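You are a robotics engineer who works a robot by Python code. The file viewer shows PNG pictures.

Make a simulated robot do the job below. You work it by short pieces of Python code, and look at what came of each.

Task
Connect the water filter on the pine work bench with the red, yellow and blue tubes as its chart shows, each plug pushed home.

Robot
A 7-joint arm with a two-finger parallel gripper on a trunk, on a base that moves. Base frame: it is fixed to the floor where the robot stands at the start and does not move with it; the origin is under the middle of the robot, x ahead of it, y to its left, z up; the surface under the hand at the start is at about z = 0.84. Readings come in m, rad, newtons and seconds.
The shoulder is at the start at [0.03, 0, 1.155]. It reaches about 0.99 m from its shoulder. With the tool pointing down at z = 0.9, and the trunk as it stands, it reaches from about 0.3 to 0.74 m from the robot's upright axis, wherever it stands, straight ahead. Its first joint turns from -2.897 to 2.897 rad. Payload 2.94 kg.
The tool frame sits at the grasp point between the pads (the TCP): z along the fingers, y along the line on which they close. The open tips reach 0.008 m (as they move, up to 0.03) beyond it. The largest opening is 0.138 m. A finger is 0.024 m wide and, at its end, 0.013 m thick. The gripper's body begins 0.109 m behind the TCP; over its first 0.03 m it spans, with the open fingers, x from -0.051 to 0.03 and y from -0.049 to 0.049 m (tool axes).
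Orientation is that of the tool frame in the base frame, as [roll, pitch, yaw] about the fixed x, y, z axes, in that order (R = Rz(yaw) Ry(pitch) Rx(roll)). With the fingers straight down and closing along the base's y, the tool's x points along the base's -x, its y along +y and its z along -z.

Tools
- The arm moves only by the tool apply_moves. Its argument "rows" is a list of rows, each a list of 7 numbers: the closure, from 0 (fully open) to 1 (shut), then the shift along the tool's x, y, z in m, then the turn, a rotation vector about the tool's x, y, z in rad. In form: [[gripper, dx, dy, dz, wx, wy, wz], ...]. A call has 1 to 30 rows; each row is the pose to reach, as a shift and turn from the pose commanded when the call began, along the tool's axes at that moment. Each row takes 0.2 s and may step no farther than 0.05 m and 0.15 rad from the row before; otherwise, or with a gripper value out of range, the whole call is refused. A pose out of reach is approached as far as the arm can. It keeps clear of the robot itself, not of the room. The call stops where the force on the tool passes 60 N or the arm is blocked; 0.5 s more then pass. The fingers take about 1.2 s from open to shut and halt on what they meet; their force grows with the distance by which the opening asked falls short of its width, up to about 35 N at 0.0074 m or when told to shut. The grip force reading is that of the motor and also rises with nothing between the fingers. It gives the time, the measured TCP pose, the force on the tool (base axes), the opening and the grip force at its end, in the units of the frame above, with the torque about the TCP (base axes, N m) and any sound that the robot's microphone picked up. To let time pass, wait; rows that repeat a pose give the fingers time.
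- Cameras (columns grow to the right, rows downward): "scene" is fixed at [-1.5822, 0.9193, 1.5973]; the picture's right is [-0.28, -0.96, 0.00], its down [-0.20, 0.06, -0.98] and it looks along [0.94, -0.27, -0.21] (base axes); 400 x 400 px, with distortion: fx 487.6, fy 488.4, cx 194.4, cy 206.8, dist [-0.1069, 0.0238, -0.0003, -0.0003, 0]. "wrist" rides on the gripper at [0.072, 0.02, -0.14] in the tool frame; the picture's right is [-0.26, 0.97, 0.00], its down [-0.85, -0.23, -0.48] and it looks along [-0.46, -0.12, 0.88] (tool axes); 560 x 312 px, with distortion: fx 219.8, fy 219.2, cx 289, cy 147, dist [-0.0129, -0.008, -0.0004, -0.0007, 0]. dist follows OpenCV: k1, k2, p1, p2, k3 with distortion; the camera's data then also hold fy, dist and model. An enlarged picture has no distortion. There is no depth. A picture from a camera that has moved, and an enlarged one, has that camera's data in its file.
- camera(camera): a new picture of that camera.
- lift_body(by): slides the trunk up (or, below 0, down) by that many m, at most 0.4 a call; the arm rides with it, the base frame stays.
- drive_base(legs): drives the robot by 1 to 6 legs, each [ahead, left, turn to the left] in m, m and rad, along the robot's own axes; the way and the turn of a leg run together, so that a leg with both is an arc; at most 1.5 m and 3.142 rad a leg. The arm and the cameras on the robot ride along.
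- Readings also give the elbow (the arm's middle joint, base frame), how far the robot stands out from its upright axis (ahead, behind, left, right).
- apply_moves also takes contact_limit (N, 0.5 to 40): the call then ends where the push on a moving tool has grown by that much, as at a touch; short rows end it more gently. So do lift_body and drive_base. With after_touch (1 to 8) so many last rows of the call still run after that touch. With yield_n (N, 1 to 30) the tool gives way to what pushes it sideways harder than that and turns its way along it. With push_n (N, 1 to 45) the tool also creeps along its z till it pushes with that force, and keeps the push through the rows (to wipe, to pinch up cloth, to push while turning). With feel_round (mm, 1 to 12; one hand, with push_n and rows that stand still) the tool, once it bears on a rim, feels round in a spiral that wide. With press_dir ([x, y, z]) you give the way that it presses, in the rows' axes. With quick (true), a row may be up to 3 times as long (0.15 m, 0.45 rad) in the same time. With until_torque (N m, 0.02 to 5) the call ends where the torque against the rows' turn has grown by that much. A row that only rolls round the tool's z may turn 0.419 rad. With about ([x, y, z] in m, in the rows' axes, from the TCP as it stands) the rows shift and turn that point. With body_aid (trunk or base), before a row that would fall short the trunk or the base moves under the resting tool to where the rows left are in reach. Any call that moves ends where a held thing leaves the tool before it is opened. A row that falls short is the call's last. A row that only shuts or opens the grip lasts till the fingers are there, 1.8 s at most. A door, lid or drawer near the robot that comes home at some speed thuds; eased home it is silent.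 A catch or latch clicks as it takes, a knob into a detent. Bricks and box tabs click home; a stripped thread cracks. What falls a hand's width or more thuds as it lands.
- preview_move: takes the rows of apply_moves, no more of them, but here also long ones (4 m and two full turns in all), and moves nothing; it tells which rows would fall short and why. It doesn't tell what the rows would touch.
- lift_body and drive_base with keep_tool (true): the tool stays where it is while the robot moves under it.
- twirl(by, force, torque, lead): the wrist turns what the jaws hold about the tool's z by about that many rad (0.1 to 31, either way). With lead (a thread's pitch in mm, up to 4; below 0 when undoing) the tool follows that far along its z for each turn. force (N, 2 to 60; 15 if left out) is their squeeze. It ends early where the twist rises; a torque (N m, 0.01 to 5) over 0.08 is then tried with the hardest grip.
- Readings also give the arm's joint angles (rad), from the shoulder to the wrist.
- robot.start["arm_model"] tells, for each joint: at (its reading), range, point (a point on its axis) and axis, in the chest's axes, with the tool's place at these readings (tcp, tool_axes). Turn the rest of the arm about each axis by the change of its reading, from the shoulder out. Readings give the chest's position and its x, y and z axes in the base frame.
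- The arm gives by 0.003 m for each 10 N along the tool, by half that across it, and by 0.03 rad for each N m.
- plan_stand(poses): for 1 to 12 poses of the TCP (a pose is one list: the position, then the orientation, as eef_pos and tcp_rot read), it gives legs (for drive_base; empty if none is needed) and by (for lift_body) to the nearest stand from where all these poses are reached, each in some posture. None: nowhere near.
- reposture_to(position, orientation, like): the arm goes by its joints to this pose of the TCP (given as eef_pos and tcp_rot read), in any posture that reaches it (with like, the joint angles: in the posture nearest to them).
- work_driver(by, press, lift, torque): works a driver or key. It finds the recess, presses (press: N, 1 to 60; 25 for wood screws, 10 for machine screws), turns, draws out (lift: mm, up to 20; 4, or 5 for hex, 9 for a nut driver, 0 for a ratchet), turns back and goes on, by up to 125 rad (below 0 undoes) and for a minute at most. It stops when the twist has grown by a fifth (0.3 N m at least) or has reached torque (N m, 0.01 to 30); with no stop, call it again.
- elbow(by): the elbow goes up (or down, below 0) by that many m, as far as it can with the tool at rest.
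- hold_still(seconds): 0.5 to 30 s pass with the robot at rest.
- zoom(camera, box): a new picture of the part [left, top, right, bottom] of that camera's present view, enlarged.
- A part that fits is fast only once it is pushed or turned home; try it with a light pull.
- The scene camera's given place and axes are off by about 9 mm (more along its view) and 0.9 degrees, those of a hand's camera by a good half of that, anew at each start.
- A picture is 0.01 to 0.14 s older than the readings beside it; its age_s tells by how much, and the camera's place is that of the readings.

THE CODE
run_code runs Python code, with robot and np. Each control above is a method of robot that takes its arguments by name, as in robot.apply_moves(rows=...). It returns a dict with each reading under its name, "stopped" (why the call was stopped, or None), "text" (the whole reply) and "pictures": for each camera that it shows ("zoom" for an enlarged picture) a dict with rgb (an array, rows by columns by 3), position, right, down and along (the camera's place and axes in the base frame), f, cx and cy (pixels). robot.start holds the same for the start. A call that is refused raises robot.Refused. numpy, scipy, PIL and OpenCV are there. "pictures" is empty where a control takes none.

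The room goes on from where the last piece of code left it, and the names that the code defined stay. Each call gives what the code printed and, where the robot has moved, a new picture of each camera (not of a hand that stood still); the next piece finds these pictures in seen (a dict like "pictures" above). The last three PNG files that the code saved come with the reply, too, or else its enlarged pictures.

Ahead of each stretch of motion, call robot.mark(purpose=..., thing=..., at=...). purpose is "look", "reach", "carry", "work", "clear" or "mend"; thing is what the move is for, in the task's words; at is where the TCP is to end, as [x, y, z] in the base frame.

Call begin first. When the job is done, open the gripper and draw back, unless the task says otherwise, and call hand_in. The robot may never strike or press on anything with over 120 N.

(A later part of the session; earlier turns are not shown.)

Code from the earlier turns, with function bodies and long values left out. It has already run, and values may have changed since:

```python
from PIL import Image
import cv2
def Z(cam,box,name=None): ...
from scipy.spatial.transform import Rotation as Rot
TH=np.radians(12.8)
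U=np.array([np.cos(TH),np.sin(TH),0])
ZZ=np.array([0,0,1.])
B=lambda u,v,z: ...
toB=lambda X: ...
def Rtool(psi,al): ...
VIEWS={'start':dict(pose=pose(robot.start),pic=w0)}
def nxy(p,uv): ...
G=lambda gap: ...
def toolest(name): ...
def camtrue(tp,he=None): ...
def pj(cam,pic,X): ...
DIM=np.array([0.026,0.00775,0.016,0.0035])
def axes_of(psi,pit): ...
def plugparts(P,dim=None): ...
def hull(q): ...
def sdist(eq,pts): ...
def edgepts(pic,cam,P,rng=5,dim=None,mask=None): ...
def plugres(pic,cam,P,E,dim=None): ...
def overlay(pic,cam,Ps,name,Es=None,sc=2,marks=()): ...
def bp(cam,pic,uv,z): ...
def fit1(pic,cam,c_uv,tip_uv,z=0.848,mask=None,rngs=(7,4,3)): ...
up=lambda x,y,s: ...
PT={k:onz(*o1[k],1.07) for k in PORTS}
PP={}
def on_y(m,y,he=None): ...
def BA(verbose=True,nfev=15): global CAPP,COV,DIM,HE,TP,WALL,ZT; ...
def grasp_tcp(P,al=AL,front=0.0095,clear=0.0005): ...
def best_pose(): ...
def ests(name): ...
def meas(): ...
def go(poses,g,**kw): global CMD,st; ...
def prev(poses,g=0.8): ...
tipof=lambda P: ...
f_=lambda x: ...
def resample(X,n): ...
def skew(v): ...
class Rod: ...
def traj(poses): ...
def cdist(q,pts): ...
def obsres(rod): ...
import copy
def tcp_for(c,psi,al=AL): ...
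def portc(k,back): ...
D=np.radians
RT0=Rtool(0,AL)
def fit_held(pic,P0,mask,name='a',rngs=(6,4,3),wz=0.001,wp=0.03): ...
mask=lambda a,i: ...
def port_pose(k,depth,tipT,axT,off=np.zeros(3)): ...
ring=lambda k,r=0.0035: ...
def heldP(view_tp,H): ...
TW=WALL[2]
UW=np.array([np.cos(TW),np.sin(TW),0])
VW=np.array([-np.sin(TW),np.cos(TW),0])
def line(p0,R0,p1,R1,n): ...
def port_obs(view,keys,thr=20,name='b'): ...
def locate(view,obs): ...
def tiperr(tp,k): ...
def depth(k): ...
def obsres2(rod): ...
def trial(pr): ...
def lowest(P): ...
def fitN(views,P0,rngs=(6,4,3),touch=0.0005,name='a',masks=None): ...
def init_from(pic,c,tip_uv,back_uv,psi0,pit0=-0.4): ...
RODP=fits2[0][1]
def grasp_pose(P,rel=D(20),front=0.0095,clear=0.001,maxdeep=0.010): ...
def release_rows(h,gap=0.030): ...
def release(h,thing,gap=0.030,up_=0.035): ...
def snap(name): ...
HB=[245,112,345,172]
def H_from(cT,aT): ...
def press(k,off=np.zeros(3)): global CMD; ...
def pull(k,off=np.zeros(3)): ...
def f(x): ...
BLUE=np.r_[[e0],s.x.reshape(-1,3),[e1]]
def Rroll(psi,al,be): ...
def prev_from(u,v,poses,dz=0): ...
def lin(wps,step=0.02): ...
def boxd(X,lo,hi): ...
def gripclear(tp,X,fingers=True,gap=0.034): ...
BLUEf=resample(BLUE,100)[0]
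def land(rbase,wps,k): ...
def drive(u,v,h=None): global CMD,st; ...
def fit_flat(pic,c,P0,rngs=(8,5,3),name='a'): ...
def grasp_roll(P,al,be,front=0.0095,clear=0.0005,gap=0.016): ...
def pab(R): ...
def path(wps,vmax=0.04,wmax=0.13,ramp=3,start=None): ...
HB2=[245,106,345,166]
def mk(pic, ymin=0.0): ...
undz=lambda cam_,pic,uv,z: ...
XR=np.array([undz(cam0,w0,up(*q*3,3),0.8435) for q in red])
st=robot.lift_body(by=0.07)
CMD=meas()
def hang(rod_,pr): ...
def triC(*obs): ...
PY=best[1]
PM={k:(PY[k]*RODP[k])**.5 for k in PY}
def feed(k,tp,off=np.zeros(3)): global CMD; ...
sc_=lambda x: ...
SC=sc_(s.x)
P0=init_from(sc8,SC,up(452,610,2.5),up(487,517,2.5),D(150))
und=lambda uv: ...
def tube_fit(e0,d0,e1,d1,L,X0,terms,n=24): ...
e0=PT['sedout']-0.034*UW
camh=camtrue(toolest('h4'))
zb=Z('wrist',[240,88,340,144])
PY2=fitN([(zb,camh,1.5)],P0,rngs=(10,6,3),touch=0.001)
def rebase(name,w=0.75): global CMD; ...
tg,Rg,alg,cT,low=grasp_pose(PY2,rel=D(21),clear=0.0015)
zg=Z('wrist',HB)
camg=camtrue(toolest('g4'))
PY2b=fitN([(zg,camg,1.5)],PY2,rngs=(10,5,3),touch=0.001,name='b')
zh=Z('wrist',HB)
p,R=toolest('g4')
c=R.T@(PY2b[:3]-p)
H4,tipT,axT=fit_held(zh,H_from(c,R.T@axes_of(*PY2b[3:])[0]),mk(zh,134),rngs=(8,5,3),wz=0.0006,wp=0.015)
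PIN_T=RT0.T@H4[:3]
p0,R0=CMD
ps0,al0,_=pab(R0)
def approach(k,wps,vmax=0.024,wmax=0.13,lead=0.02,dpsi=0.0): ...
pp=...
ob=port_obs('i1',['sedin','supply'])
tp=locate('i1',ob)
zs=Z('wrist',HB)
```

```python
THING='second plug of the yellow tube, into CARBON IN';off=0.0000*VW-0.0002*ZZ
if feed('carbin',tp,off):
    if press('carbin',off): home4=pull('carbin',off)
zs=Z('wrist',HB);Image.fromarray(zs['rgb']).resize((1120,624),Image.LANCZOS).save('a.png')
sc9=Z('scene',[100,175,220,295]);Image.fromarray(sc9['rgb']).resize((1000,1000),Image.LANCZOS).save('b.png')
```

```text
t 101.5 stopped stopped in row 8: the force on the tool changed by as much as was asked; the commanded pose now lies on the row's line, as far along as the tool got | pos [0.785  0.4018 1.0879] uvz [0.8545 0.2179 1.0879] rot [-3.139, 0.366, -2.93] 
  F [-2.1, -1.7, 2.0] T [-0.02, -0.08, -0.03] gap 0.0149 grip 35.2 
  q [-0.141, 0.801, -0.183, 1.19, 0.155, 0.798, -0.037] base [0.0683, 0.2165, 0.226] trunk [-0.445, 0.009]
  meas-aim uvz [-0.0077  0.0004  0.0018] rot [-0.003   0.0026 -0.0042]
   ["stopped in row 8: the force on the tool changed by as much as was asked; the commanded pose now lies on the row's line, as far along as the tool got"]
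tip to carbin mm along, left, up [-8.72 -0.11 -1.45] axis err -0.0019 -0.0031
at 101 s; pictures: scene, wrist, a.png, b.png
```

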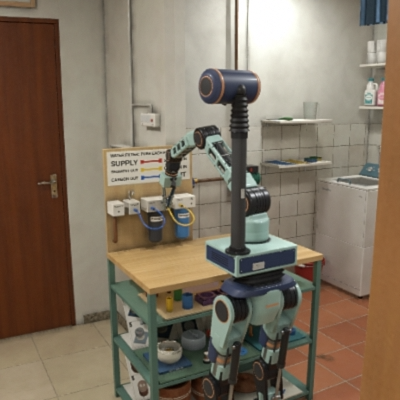

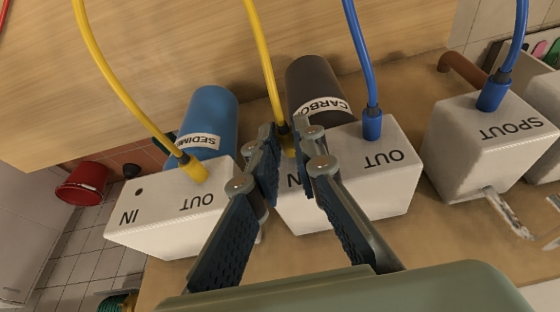

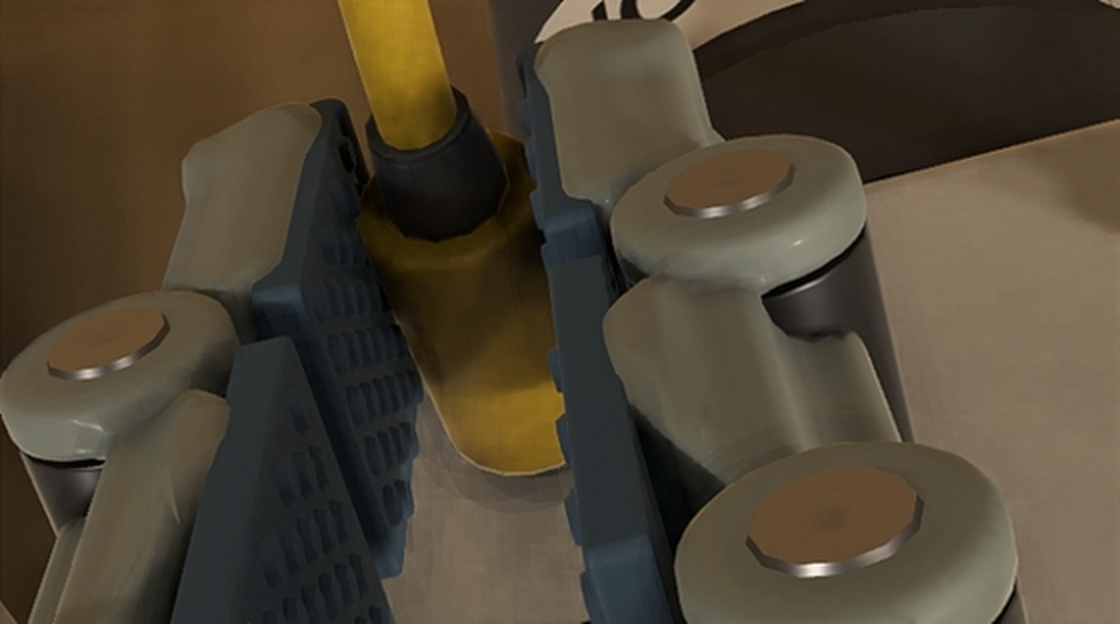

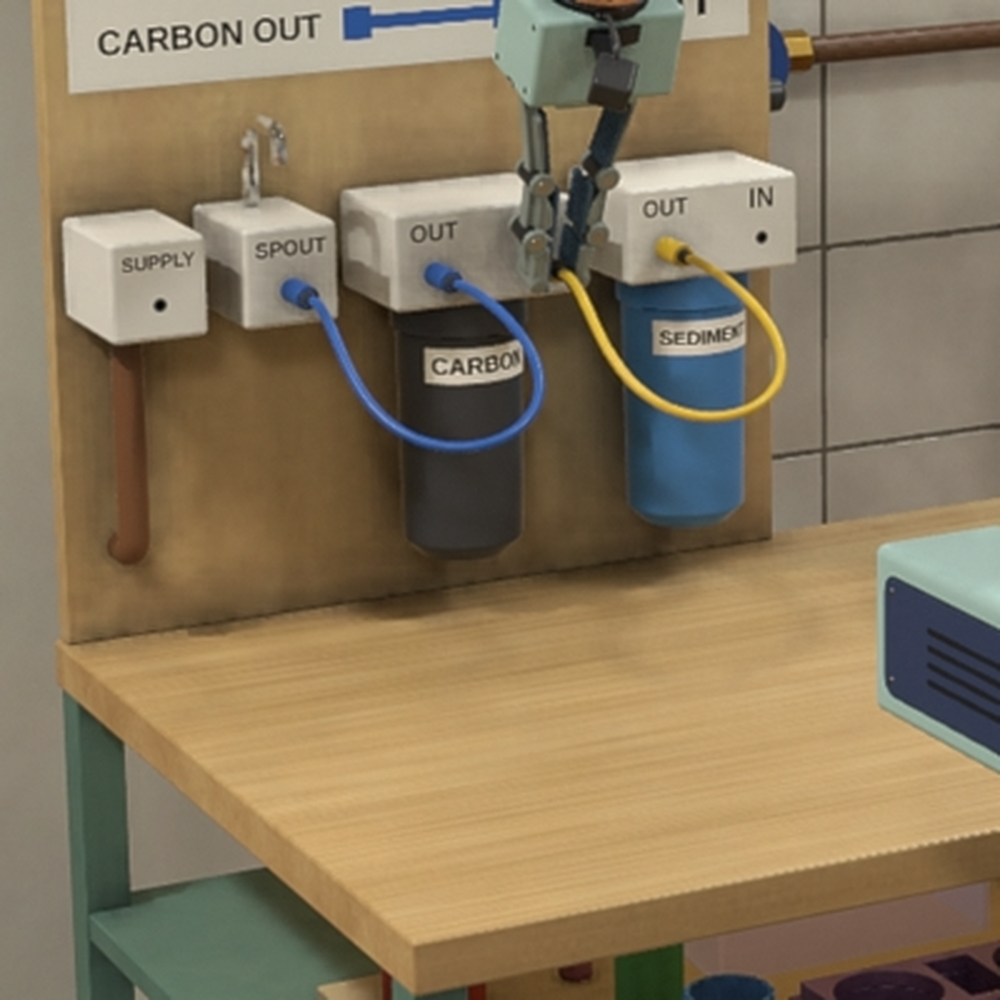

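```python
def press(k,off=np.zeros(3),add=np.zeros(3)):
    global CMD
    d0=depth(k);pa,Ra,_=port_pose(k,d0,tipT,axT,off=off);CMD=(pa,Ra)
    n=int(np.ceil((0.0235-d0)/0.0015));r=go([(pa+add+UW*s,Ra) for s in np.linspace(0,0.0235-d0,n+1)[1:]],1.0,contact_limit=25);tiperr(meas(),k)
    return 'snap' in r['text']
add=0.0005*ZZ-0.0003*VW
if press('carbin',off,add): home4=pull('carbin',off+add)
zs=Z('wrist',HB);Image.fromarray(zs['rgb']).resize((1120,624),Image.LANCZOS).save('a.png')
```

```text
t 103.8 stopped None | pos [0.7916 0.403  1.0885] uvz [0.8612 0.2176 1.0885] rot [3.141, 0.35, -2.929] 
  F [-23.8, -4.5, 6.2] T [-0.02, 0.17, -0.01] gap 0.0149 grip 34.9 
  q [-0.129, 0.841, -0.18, 1.119, 0.157, 0.846, -0.038] base [0.0681, 0.2165, 0.228] trunk [-0.445, 0.009]
  meas-aim uvz [-0.0083 -0.0001  0.0014] rot [-0.0035  0.0188 -0.0021]
   ['heard: snap']
tip to carbin mm along, left, up [-14.85   0.57  -0.88] axis err 0.0003 -0.0191
t 105.0 stopped None | pos [0.7914 0.403  1.088 ] uvz [0.861  0.2177 1.088 ] rot [-3.141, 0.364, -2.928] 
  F [-1.6, 0.9, 0.4] T [0.04, 0.01, 0.02] gap 0.0149 grip 35.5 
  q [-0.134, 0.817, -0.18, 1.162, 0.157, 0.812, -0.04] base [0.0683, 0.2165, 0.226] trunk [-0.445, 0.009]
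  meas-aim uvz [0.0022 0.0002 0.0016] rot [-0.0016  0.0049 -0.0015]
   ['mean force: [-2.41, -0.36, 1.98]']
tip to carbin mm along, left, up [-14.82   0.18  -1.67] axis err 0.0008 -0.0051
at 105 s; pictures: scene, wrist, a.png
```

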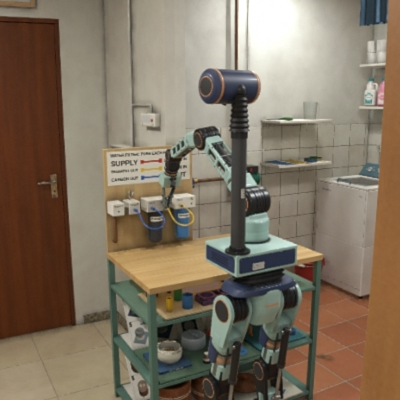

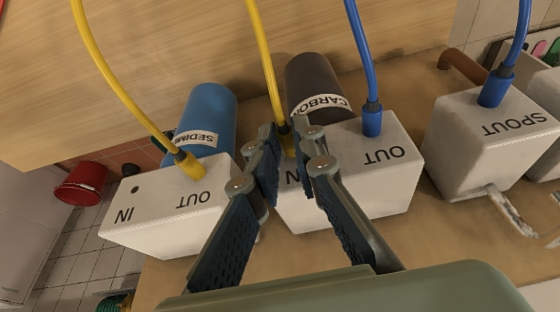

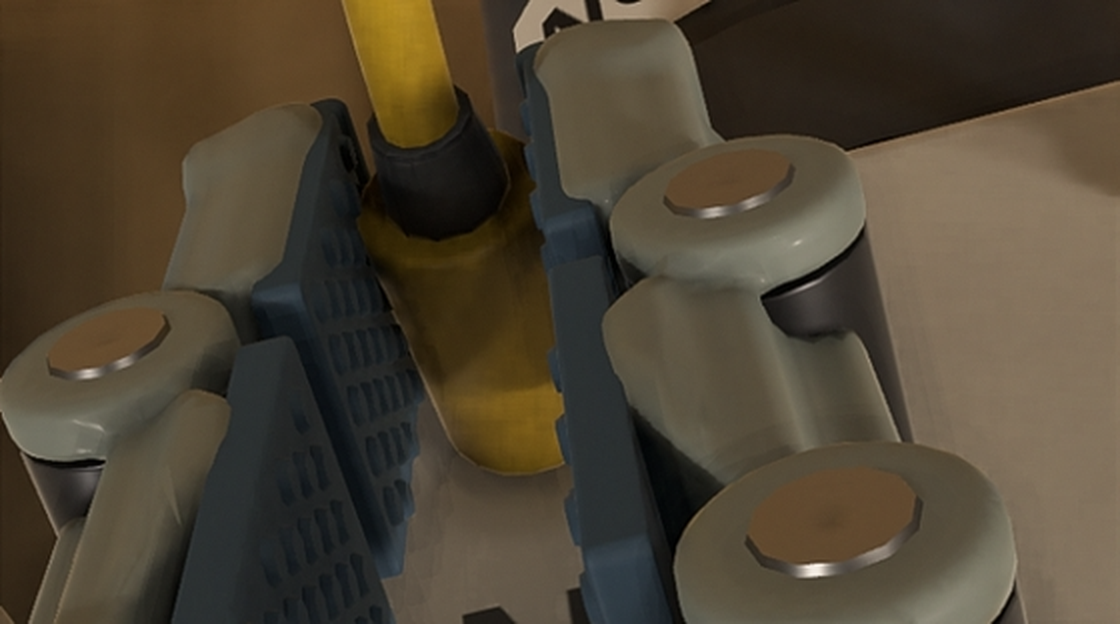

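```python
home4=port_pose('carbin',0.0148,tipT,axT,off=0.0012*ZZ)[:2];CMD=(home4[0]+0.0008*UW-0.0004*ZZ,home4[1])
r=go([(home4[0]-0.0025*UW,home4[1])]*3,1.0);tiperr(meas(),'carbin')
```

```text
t 105.7 stopped None | pos [0.7898 0.4031 1.0875] uvz [0.8595 0.2181 1.0875] rot [3.14, 0.369, -2.927] 
  F [7.0, 3.7, -1.3] T [0.08, -0.08, 0.08] gap 0.0149 grip 34.8 
  q [-0.133, 0.806, -0.176, 1.18, 0.157, 0.798, -0.045] base [0.0683, 0.2166, 0.226] trunk [-0.445, 0.009]
  meas-aim uvz [0.0027 0.0007 0.0001] rot [0.0014 0.0004 0.0003]
   ['mean force: [6.35, 4.41, -1.14]']
tip to carbin mm along, left, up [-14.96  -0.77  -1.26] axis err 0.0026 -0.0001
at 106 s; pictures: scene, wrist
```

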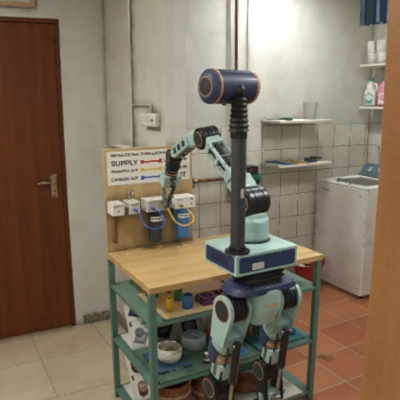

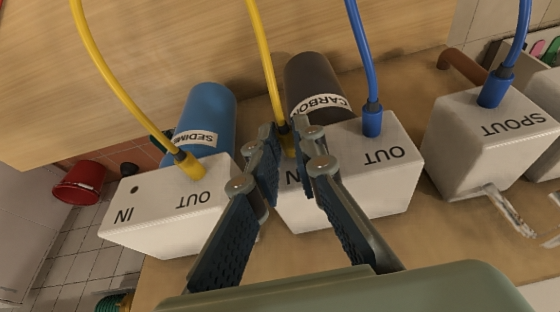

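```python
snap('i2');cami=camtrue(toolest('i2'));wi=Z('wrist',[0,0,330,184]);wpic=VIEWS['i2']['pic'];und=lambda uv:(lambda m:np.array([wi['cx']+wi['f']*m[0],wi['cy']+wi['f']*m[1]]))(nxy(wpic,uv))
wl=np.array([und(q) for q in [(170,148),(140,121),(112,88),(90,48),(76,5)]]);wr=np.array([und(q) for q in [(279,115),(270,75),(259,35),(250,3)]])
sl=np.array([(695,258),(730,278),(762,313),(780,355),(772,392),(740,412),(695,415),(650,400),(615,365),(592,320),(570,280)])/2.5
e0=PT['sedout']-0.034*UW;e1=PT['carbin']-0.034*UW
YEL=tube_fit(e0,UW,e1,UW,0.357,BLUE+(e0-BLUE[0]),[(SC,sc9,slice(None),sl,1.5),(cami,wi,slice(0,11),wl,3.0),(cami,wi,slice(-11,None),wr,3.0)]);print(np.array([toB(x) for x in YEL[::3]]).round(3));YELf=resample(YEL,100)[0]
LOOPS=np.r_[YELf,BLUEf]
rodR=Rod(XR[::-1],PP['rf'][3],PP['rn'][3],n=34);print(rodR.l*rodR.n)
aR=D(17);tgR,RgR,cT,low=grasp_roll(PP['rf'],aR,0.0);print(toB(tgR),cT,gripclear((tgR,RgR),LOOPS))
PIN_T=cT;tipT_=cT+0.0284*np.array([-np.cos(aR),0,np.sin(aR)]);axT_=np.array([-np.cos(aR),0,np.sin(aR)])
pE,RE,_=port_pose('sedin',-0.016,tipT_,axT_);psR=PP['rf'][3]
for nm,w in {'direct':[(tgR+[0,0,0.035],psR-0.05,aR),(B(0.72,0.02,1.02),D(65),aR),(pE-0.03*UW-0.004*VW,TW+0.12,aR),(pE,TW,aR)]}.items():
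    pp=path(w,start=(tgR,RgR),vmax=0.03);print(len(pp),min(min(gripclear(q,LOOPS,gap=0.015).values()) for q in pp))
    for pr in (RODP,PY,PM,{**PY,'mu':0.4}):
        r_=copy.deepcopy(rodR).set(**pr).reset(PP['rf'][:3],psR).follow([(PP['rf'][:3],psR)]+traj(pp)+[(portc('sedin',0),TW)],2);pl=r_.plug();P=np.r_[B(*pl[:3]),D(pl[3])+TH,D(pl[4])]
        tg,Rg,alg,cT,low=grasp_pose(P,rel=D(17));X=resample(r_.x[:34],120)[0]
        print(nm,pl.round(3),'loops',min(gripclear((tg,Rg),LOOPS).values()),'own',gripclear((tg,Rg),X[:-12]));print(np.array([toB(x) for x in r_.x[2:34:4]]).round(2).T)
```

```text
read [0.8595 0.2181 1.0875] cam [0.859  0.2184 1.0884] fk [0.8609 0.2194 1.0884]
[[0.851 0.129 1.07 ]
 [0.808 0.121 1.062]
 [0.769 0.118 1.041]
 [0.734 0.131 1.018]
 [0.719 0.168 1.004]
 [0.738 0.207 1.01 ]
 [0.773 0.222 1.032]
 [0.81  0.222 1.057]
 [0.852 0.219 1.07 ]]
0.7174651058069806
[0.6738 0.0295 0.8722] [-0.0029  0.      0.0272] {'body': 0.075, 'cam': 0.172, 'wrist': 0.102, 'fing': 0.114}
17 0.024
direct [ 0.635  0.038  0.846 78.615  1.478] loops 0.11 own {'body': 0.094, 'cam': 0.112, 'wrist': 0.118, 'fing': 0.066}
[[ 0.8   0.78  0.78  0.77  0.72  0.64  0.6   0.61]
 [ 0.04 -0.01 -0.07 -0.14 -0.2  -0.19 -0.12 -0.04]
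 [ 1.04  0.98  0.92  0.87  0.84  0.84  0.84  0.84]]
direct [ 0.636  0.036  0.846 86.052  2.339] loops 0.107 own {'body': 0.096, 'cam': 0.11, 'wrist': 0.124, 'fing': 0.065}
[[ 0.8   0.78  0.78  0.77  0.73  0.65  0.61  0.62]
 [ 0.04 -0.   -0.06 -0.12 -0.19 -0.2  -0.13 -0.05]
 [ 1.04  0.97  0.9   0.85  0.84  0.84  0.84  0.84]]
direct [ 0.636  0.037  0.846 83.047  2.051] loops 0.108 own {'body': 0.095, 'cam': 0.111, 'wrist': 0.121, 'fing': 0.066}
[[ 0.8   0.78  0.78  0.77  0.73  0.65  0.6   0.62]
 [ 0.04 -0.01 -0.06 -0.13 -0.19 -0.2  -0.13 -0.04]
 [ 1.04  0.98  0.91  0.86  0.84  0.84  0.84  0.84]]
direct [ 0.636  0.037  0.846 80.348  2.344] loops 0.11 own {'body': 0.097, 'cam': 0.11, 'wrist': 0.127, 'fing': 0.066}
[[ 0.8   0.78  0.78  0.77  0.73  0.65  0.6   0.61]
 [ 0.04  0.   -0.05 -0.12 -0.19 -0.19 -0.13 -0.04]
 [ 1.04  0.97  0.9   0.85  0.84  0.84  0.84  0.84]]
at 106 s; pictures: 206_zoom.png
```

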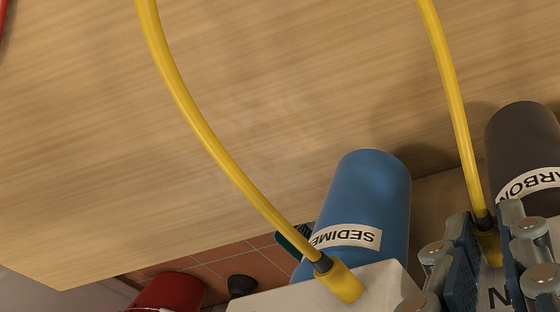

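```python
v=VIEWS['y2'];c=camtrue(toolest('y2'));pic=v['pic'];K=np.array([[pic['f'],0,pic['cx']],[0,pic['fy'],pic['cy']],[0,0,1]])
pu=dict(rgb=cv2.undistort(pic['rgb'],K,pic['dist'],None,np.array([[1319.,0,(289-160)*6.],[0,1319,147*6.],[0,0,1]])),f=1319.,cx=(289-160)*6.,cy=147*6.);overlay(pu,c,[PP['rn'],PP['rf']],'a')
al=pab(home4[1])[1];e=home4[0]-home4[1][:,2]*0.04
ppR=path([(B(0.755,0.125,1.13),D(55),D(19)),(B(0.685,0.035,1.06),D(95),aR),(tgR+[0,0,0.07],psR-0.02,aR),(tgR+[0,0,0.03],psR,aR),(tgR+[0,0,0.005],psR,aR)],start=(e,home4[1]),vmax=0.032,ramp=3);print(len(ppR));prev(ppR+[(tgR,RgR)])
for q in ppR[::2]: print(toB(q[0]).round(3),gripclear(q,LOOPS,gap=0.028))
prev([(B(0.72,0.02,1.02),Rtool(D(65),aR)),port_pose('sedin',0.026,tipT_,axT_)[:2]]);prev([(B(0.70,0.4,1.1),Rtool(D(35),aR)),port_pose('supply',0.026,tipT_,axT_)[:2]])
sh=np.array(st['chest position'])+0.03*UW
for a_ in (17,20,22):
    ax=np.array([-np.cos(D(a_)),0,np.sin(D(a_))]);t=port_pose('supply',0.024,np.array([-0.003,0,0.027])+0.0284*ax,ax);w=t[0]-0.272*t[1][:,2];cp=np.array(st['chest position']);d=w-cp;d[2]=0
    print(a_,np.linalg.norm(w-(cp+0.03*UW)))
```

```text
19
every row is in reach
[0.84  0.213 1.126] {'body': 0.154, 'cam': 0.171, 'wrist': 0.233, 'fing': 0.022}
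[0.812 0.186 1.129] {'body': 0.159, 'cam': 0.186, 'wrist': 0.239, 'fing': 0.034}
[0.781 0.154 1.13 ] {'body': 0.169, 'cam': 0.191, 'wrist': 0.249, 'fing': 0.034}
[0.752 0.121 1.13 ] {'body': 0.18, 'cam': 0.204, 'wrist': 0.26, 'fing': 0.045}
[0.723 0.084 1.116] {'body': 0.177, 'cam': 0.214, 'wrist': 0.258, 'fing': 0.053}
[0.697 0.048 1.086] {'body': 0.164, 'cam': 0.218, 'wrist': 0.244, 'fing': 0.065}
[0.681 0.033 1.036] {'body': 0.129, 'cam': 0.199, 'wrist': 0.206, 'fing': 0.072}
[0.675 0.03  0.972] {'body': 0.087, 'cam': 0.174, 'wrist': 0.157, 'fing': 0.089}
[0.674 0.029 0.909] {'body': 0.068, 'cam': 0.166, 'wrist': 0.116, 'fing': 0.104}
[0.674 0.029 0.877] {'body': 0.074, 'cam': 0.171, 'wrist': 0.103, 'fing': 0.113}
every row is in reach
every row is in reach
17 0.7120731981900644
20 0.6977676123328108
22 0.6883291860113937
at 106 s; pictures: scene, wrist, a.png
```

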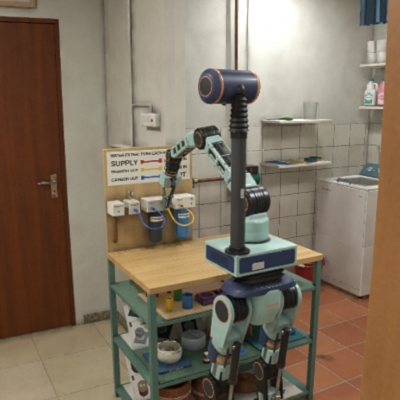

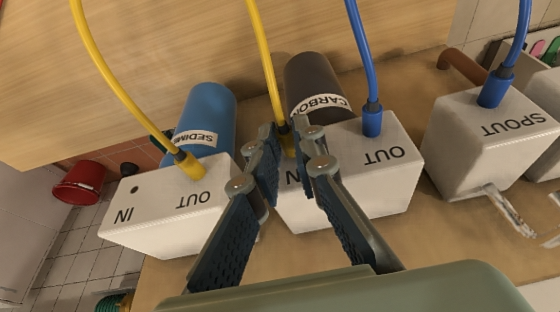

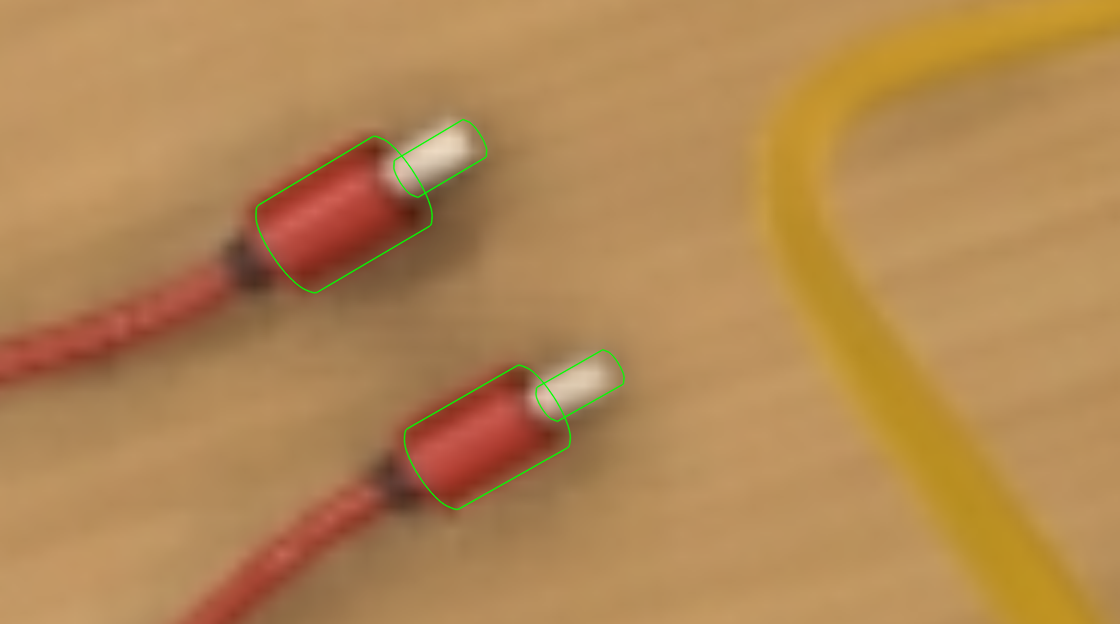

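```python
release(home4,'second plug of the yellow tube',gap=0.028,up_=0.04)
robot.mark(purpose='reach',thing='first plug of the red tube',at=list(map(float,tgR)))
t_=tgR+0.0005*U
ppR=path([(B(0.755,0.125,1.13),D(55),D(19)),(B(0.685,0.035,1.06),D(95),aR),(t_+[0,0,0.07],psR-0.02,aR),(t_+[0,0,0.035],psR,aR),(t_+[0,0,0.015],psR,aR)],vmax=0.032,ramp=4)
r=go(ppR+[(t_+[0,0,z],RgR) for z in (0.010,0.006,0.006)],G(0.028));snap('rg')
zg=Z('wrist',HB2);camg=camtrue(toolest('rg'));Rf2,E=fit_flat(zg,camg,PP['rf'],rngs=(14,6,3));overlay(zg,camg,[Rf2],'a',[E])
p,R=toolest('rg');cT=R.T@(Rf2[:3]-p);print('in tool',cT,R.T@axes_of(*Rf2[3:])[0])
```

```text
t 107.4 stopped None | pos [0.7747 0.3988 1.1257] uvz [0.8438 0.2173 1.1257] rot [3.14, 0.371, -2.927] 
  F [0.4, 0.3, 0.7] T [-0.01, 0.02, -0.01] gap 0.0284 grip 0.0 
  q [-0.14, 0.728, -0.183, 1.215, 0.147, 0.841, -0.042] base [0.0682, 0.2165, 0.226] trunk [-0.445, 0.009]
  meas-aim uvz [-0.0014 -0.0006  0.0002] rot [ 0.0018 -0.0015  0.0003]
t 112.1 stopped None | pos [0.6504 0.1771 0.8796] uvz [0.6735 0.0286 0.8796] rot [3.133, 0.297, -1.187] 
  F [0.2, 0.5, -0.9] T [0.02, -0.01, 0.03] gap 0.0284 grip 0.0 
  q [0.585, 1.08, 0.262, 1.319, 0.009, 0.934, -2.175] base [0.0682, 0.2165, 0.226] trunk [-0.445, 0.009]
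  meas-aim uvz [-0.0009 -0.0008  0.0015] rot [-0.0028  0.0077 -0.0005]
read [0.6735 0.0286 0.8796] cam [0.6734 0.0275 0.8804] fk [0.6733 0.0287 0.8799]
plug [0.6725 0.0394 0.8475] [111.6836   0.5389] res 0.25834391873864604
in tool [-0.0014 -0.0012  0.0343] [-0.9594 -0.0093  0.282 ]
at 112 s; pictures: scene, wrist, a.png
```

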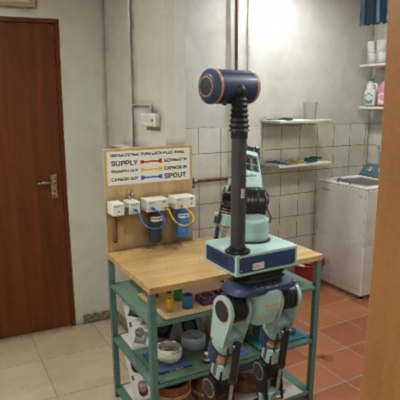

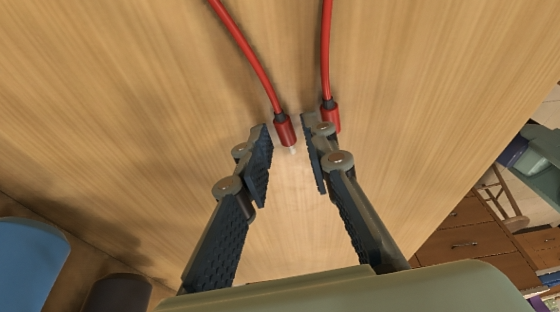

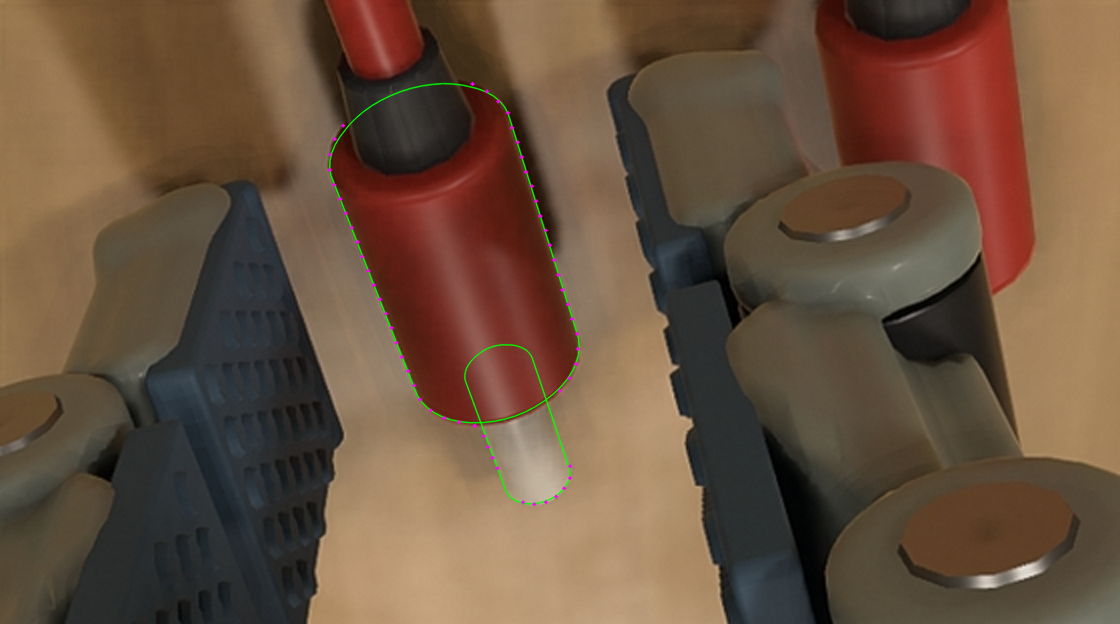

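```python
p,R=CMD;d=R@np.array([0.0014,-0.0010,0.0068])
r=go([(p+0.6*d,R),(p+d,R),(p+d,R),(p+d,R)],[G(0.028),G(0.024),1,1]);snap('rgc')
zh=Z('wrist',HB2);p,R=toolest('rgc');c=R.T@(Rf2[:3]-p);c[1]=0;print(c,R.T@axes_of(Rf2[3],0)[0])
H5,tipT,axT=fit_held(zh,H_from(c,R.T@axes_of(Rf2[3],0)[0]),mk(zh,131),rngs=(8,5,3),wz=0.0007,wp=0.012);PIN_T=RT0.T@H5[:3]
```

```text
t 113.5 stopped None | pos [0.6488 0.1786 0.8729] uvz [0.6722 0.0304 0.8729] rot [3.131, 0.297, -1.187] 
  F [-0.8, 0.2, 0.5] T [0.0, -0.02, 0.03] gap 0.0147 grip 34.8 
  q [0.581, 1.096, 0.262, 1.311, 0.007, 0.927, -2.173] base [0.0682, 0.2165, 0.226] trunk [-0.445, 0.009]
  meas-aim uvz [-0.0019  0.0002  0.0014] rot [-0.0035  0.0095  0.0001]
   ['mean force: [0.18, -0.19, 0.02]']
read [0.6722 0.0304 0.8729] cam [0.675  0.0285 0.8733] fk [0.6742 0.0305 0.8726]
[-0.0021  0.      0.0274] [-0.9567 -0.0094  0.291 ]
held: centre [-0.0021  0.0001  0.0271] yaw,pitch [-0.4301  3.6172] tip [-0.0294 -0.0001  0.0351] res 0.4945886649250113
at 114 s; pictures: scene, wrist, a.png
```

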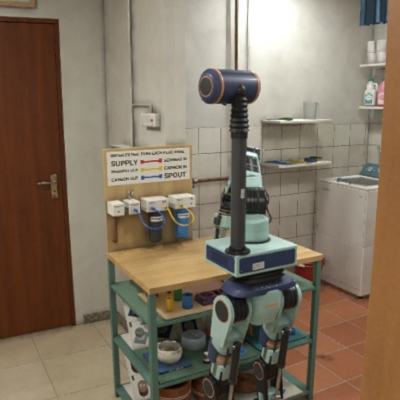

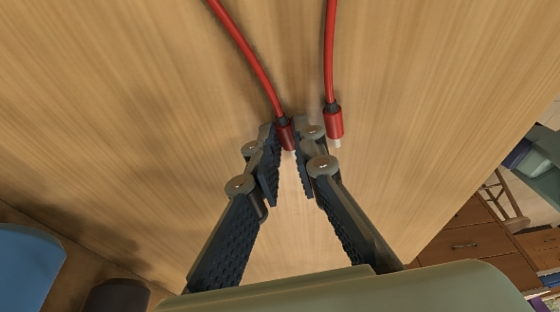

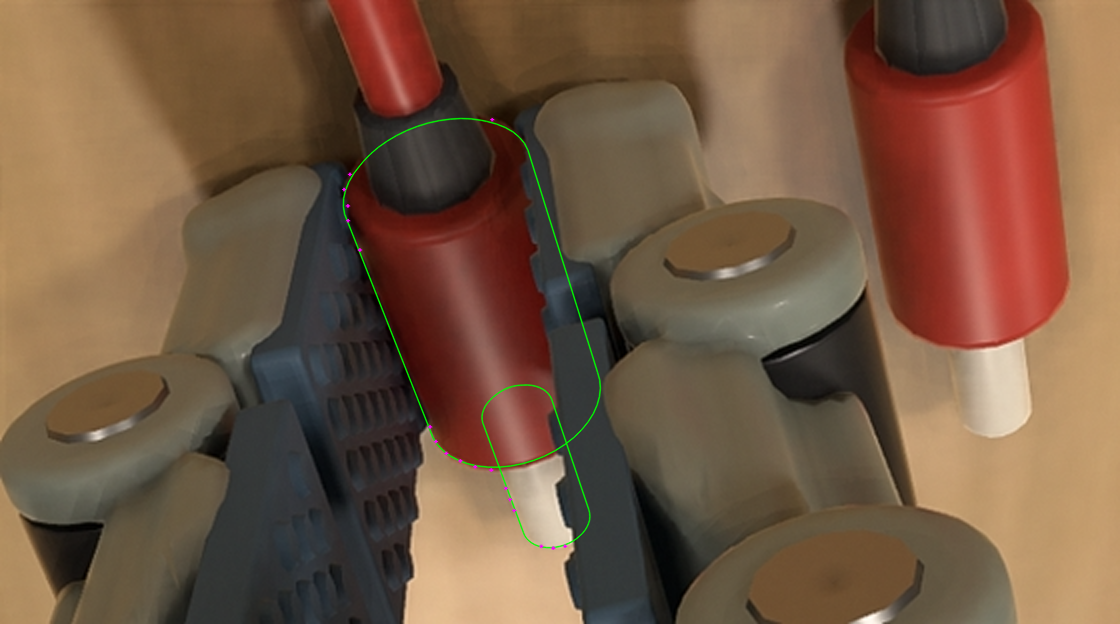

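```python
rebase('rgc',0.7)
p0,R0=CMD;ps0,al0,_=pab(R0)
pp=approach('sedin',[(p0+[0,0,0.035],ps0-0.05,al0),(B(0.72,0.025,1.02),D(65),al0)],vmax=0.03,lead=0.03,dpsi=0.12);print(len(pp),min(min(gripclear(q,LOOPS,gap=0.015).values()) for q in pp));prev(pp+[port_pose('sedin',0.026,tipT,axT)[:2]],1)
robot.mark(purpose='carry',thing='first plug of the red tube, to SEDIMENT IN',at=list(map(float,pp[-1][0])))
r=go(pp,1.0)
snap('r1');tp=toolest('r1');tp=((2*tp[0]+best_pose()[2])/3,tp[1]);tiperr(tp,'sedin')
zs=Z('wrist',HB);overlay(zs,camtrue(tp),[heldP(tp,H5)],'a',marks=ring('sedin',0.0046))
seated=lambda k:np.r_[PT[k]-UW*DIM[0]/2,TW,0]
zs2=Z('wrist',[335,95,485,179]);overlay(zs2,camtrue(tp),[seated('sedout'),seated('carbin')],'b')
```

```text
22 0.021
every row is in reach
t 118.2 stopped None | pos [0.8065 0.2462 1.0946] uvz [0.841  0.0614 1.0946] rot [-3.141, 0.284, -2.933] 
  F [-1.7, -0.4, -1.3] T [0.0, 0.01, -0.02] gap 0.0147 grip 34.6 
  q [0.126, 0.852, -0.178, 1.056, 0.234, 0.97, -0.314] base [0.0682, 0.2165, 0.226] trunk [-0.445, 0.009]
  meas-aim uvz [-0.0007 -0.0006 -0.    ] rot [-0.001   0.0018 -0.0065]
read [0.841  0.0614 1.0946] cam [0.8402 0.0612 1.0946] fk [0.841 0.061 1.095]
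tip to sedin mm along, left, up [5.97 0.71 0.08] axis err -0.0118 -0.0004
at 118 s; pictures: scene, wrist, a.png, b.png
```

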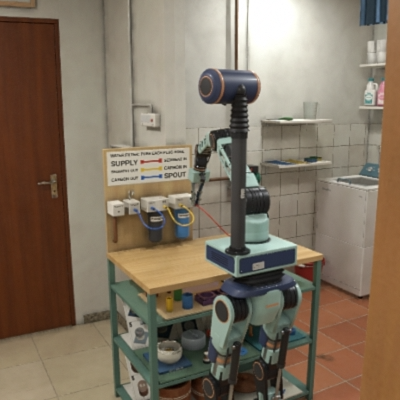

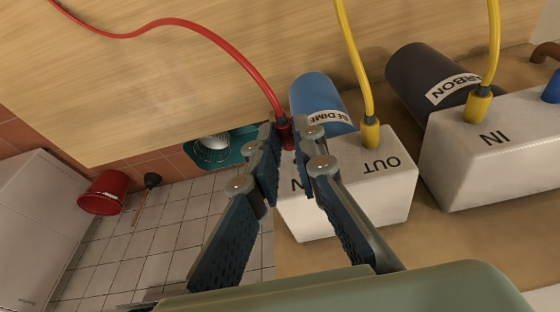

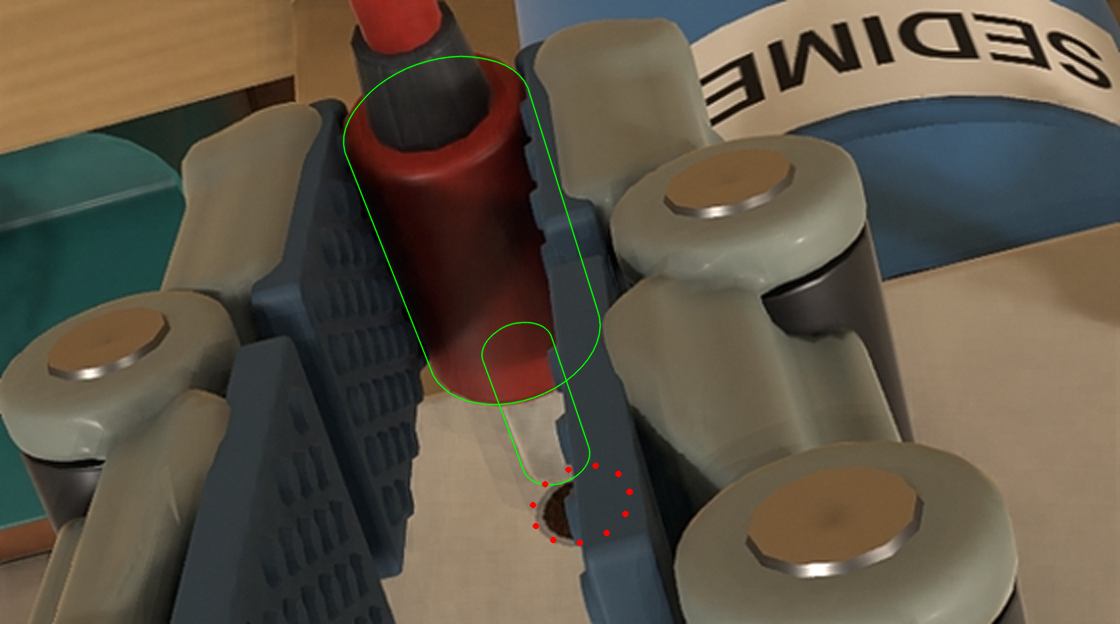

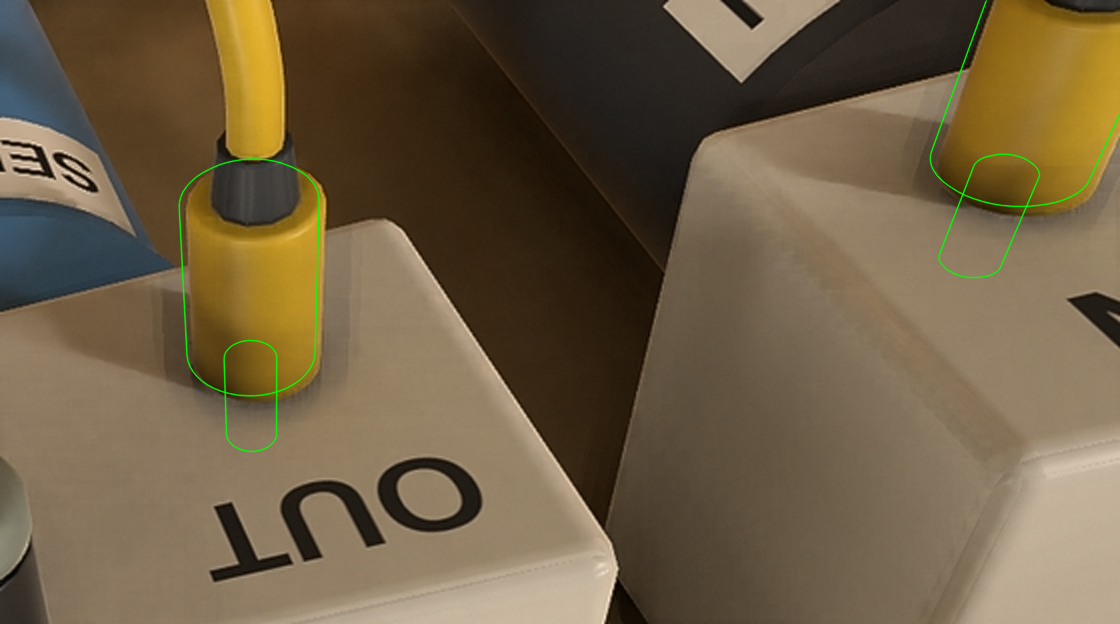

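```python
def pull(k):
    F=-float(np.array(st['force'])@UW);p,R=CMD;n=p-UW*F*0.00049
    r=go([(n+UW*s,R) for s in (0.003,-0.001,-0.003,-0.003,-0.003)],1.0);tiperr(meas(),k);return (n,R)
def feed(k,tp,off=np.zeros(3)):
    global CMD
    CMD=tp;d0=float((tp[0]+tp[1]@tipT-PT[k])@UW)
    robot.mark(purpose='work',thing=THING,at=list(map(float,port_pose(k,0.0157,tipT,axT)[0])))
    pp=[port_pose(k,d,tipT,axT,off=off)[:2] for d in (d0*0.7,d0*0.35,0.0005,0.0035,0.007,0.010,0.013,0.0165)]
    r=go(pp,1.0,contact_limit=8);tiperr(meas(),k);return depth(k)>0.007
THING='first plug of the red tube, into SEDIMENT IN';off=0.0003*VW+0.0005*ZZ
if feed('sedin',tp,off):
    if press('sedin',off): home5=pull('sedin')
zs=Z('wrist',HB);Image.fromarray(zs['rgb']).resize((1120,624),Image.LANCZOS).save('a.png')
```

```text
t 120.5 stopped stopped in row 8: the force on the tool changed by as much as was asked; the commanded pose now lies on the row's line, as far along as the tool got | pos [0.8238 0.2499 1.0946] uvz [0.8587 0.0612 1.0946] rot [-3.14, 0.279, -2.924] 
  F [-2.5, -1.4, 1.8] T [-0.02, 0.02, -0.05] gap 0.0147 grip 34.8 
  q [0.129, 0.923, -0.176, 0.92, 0.229, 1.04, -0.3] base [0.0683, 0.2165, 0.226] trunk [-0.445, 0.009]
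  meas-aim uvz [-0.0046  0.0002 -0.0002] rot [-0.003   0.0064  0.0023]
   ["stopped in row 8: the force on the tool changed by as much as was asked; the commanded pose now lies on the row's line, as far along as the tool got"]
tip to sedin mm along, left, up [-11.69  -0.51  -0.07] axis err -0.0052 -0.0069
t 122.3 stopped None | pos [0.828  0.2505 1.0958] uvz [0.8629 0.0608 1.0958] rot [3.139, 0.274, -2.925] 
  F [-13.3, -3.3, 1.4] T [-0.09, 0.28, -0.03] gap 0.0147 grip 34.6 
  q [0.136, 0.956, -0.175, 0.859, 0.23, 1.073, -0.293] base [0.0682, 0.2165, 0.226] trunk [-0.445, 0.009]
  meas-aim uvz [-0.0074 -0.0011  0.0004] rot [-0.0001  0.0122  0.0024]
   ['heard: snap']
tip to sedin mm along, left, up [-15.77   0.69  -0.43] axis err -0.0051 -0.0119
t 123.6 stopped None | pos [0.8276 0.2505 1.0953] uvz [0.8625 0.0609 1.0953] rot [3.139, 0.295, -2.923] 
  F [5.4, 1.4, -2.3] T [0.03, -0.09, 0.0] gap 0.0147 grip 34.6 
  q [0.134, 0.922, -0.169, 0.925, 0.234, 1.021, -0.305] base [0.0683, 0.2165, 0.226] trunk [-0.445, 0.009]
  meas-aim uvz [ 0.0021 -0.0001 -0.0004] rot [ 0.0044 -0.0083  0.0045]
   ['mean force: [3.25, 1.59, -0.86]']
tip to sedin mm along, left, up [-16.15  -0.48  -0.41] axis err -0.0031 0.009
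at 124 s; pictures: scene, wrist, a.png
```

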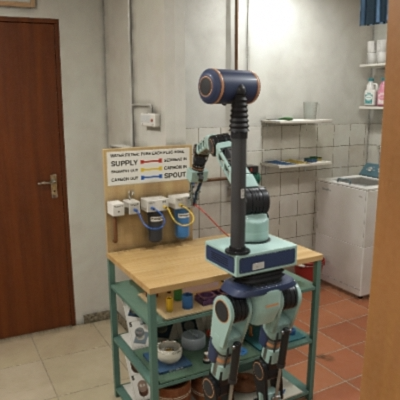

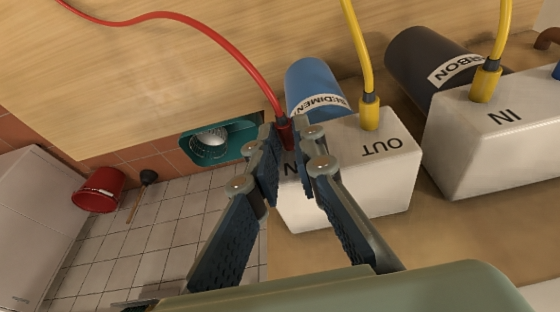

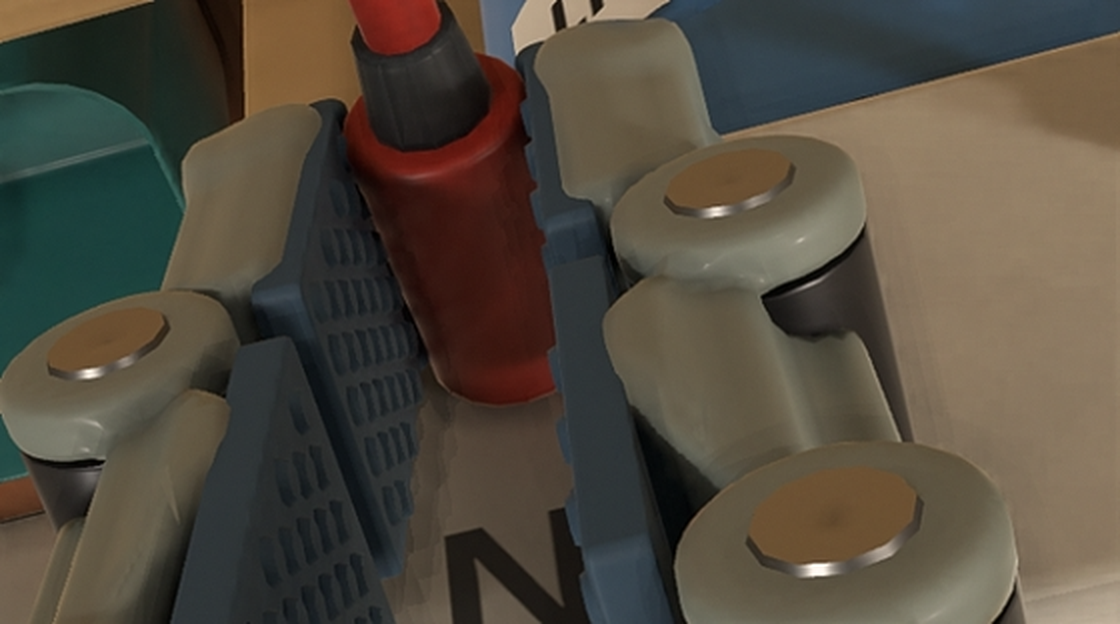

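```python
release(home5,'first plug of the red tube',gap=0.030,up_=0.035)
aR2=D(21);Pg=np.r_[B(0.636,0.037,0.847),D(97),0];tg,Rg,cT,low=grasp_roll(Pg,aR2,0.0);hov=tg+[0,0,0.07]
robot.mark(purpose='reach',thing='second plug of the red tube',at=list(map(float,tg)))
pp=path([(B(0.735,0.045,1.12),D(50),D(19)),(hov+B(0.01,0,0.06),D(90),aR2),(hov,D(97),aR2)],vmax=0.035);prev(pp+[(tg,Rg)]);print(len(pp),min(min(gripclear(q,LOOPS).values()) for q in pp))
r=go(pp+[pp[-1]],G(0.034));snap('h6');camh=camtrue(toolest('h6'))
print(pj(camh,VIEWS['h6']['pic'],Pg[:3]))
```

```text
t 125.3 stopped None | pos [0.817  0.2476 1.1284] uvz [0.8516 0.0604 1.1284] rot [-3.141, 0.288, -2.924] 
  F [-0.1, -0.1, 0.7] T [-0.02, 0.03, 0.0] gap 0.0295 grip 0.1 
  q [0.133, 0.869, -0.175, 0.927, 0.223, 1.079, -0.298] base [0.0682, 0.2165, 0.226] trunk [-0.445, 0.009]
  meas-aim uvz [-0.002  -0.0009 -0.0006] rot [-0.0001 -0.0021  0.0025]
every row is in reach
15 0.033
t 128.7 stopped None | pos [0.6139 0.166  0.9428] uvz [0.6354 0.0259 0.9428] rot [-3.139, 0.369, -1.448] 
  F [0.5, 0.6, 1.0] T [0.03, -0.01, -0.01] gap 0.0336 grip 0.1 
  q [0.682, 0.867, 0.246, 1.567, 0.199, 0.878, -2.112] base [0.0682, 0.2165, 0.226] trunk [-0.445, 0.009]
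  meas-aim uvz [0.0006 0.001  0.0004] rot [ 0.0028 -0.0021 -0.0003]
read [0.6354 0.0259 0.9428] cam [0.6362 0.0254 0.9419] fk [0.6354 0.0255 0.9425]
[[280.9795  86.0201]]
at 129 s; pictures: scene, wrist
```

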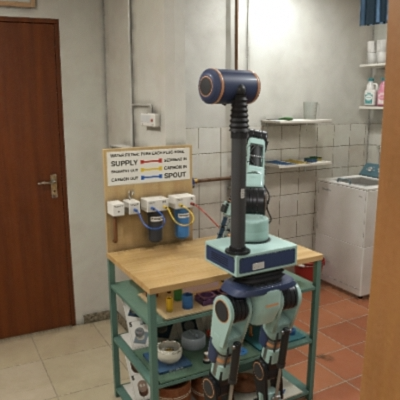

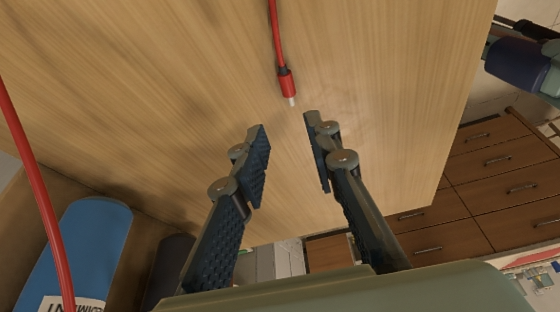

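```python
zb=Z('wrist',[240,58,334,110]);wp=VIEWS['h6']['pic']
t=undz(camh,wp,(291.5,104),0.847);b=undz(camh,wp,(283,68),0.847);a=(t-b)/np.linalg.norm(t-b);P0=np.r_[t-0.0284*a,np.arctan2(a[1],a[0]),0]
PR2=fitN([(zb,camh,1.5)],P0,rngs=(10,6,3),touch=0.0007)
PR2f,E=fit_flat(zb,camh,PR2,rngs=(4,3))
```

```text
plug [0.6293 0.0367 0.8472] heading,pitch [94.6838  1.2658] lowest 0.8394 sd [0.     0.0004 0.0006 0.0031 0.0121] [0.26]
plug [0.6293 0.0368 0.8472] [94.689   0.5426] res 0.26739057430725666
at 129 s; pictures: a.png
```

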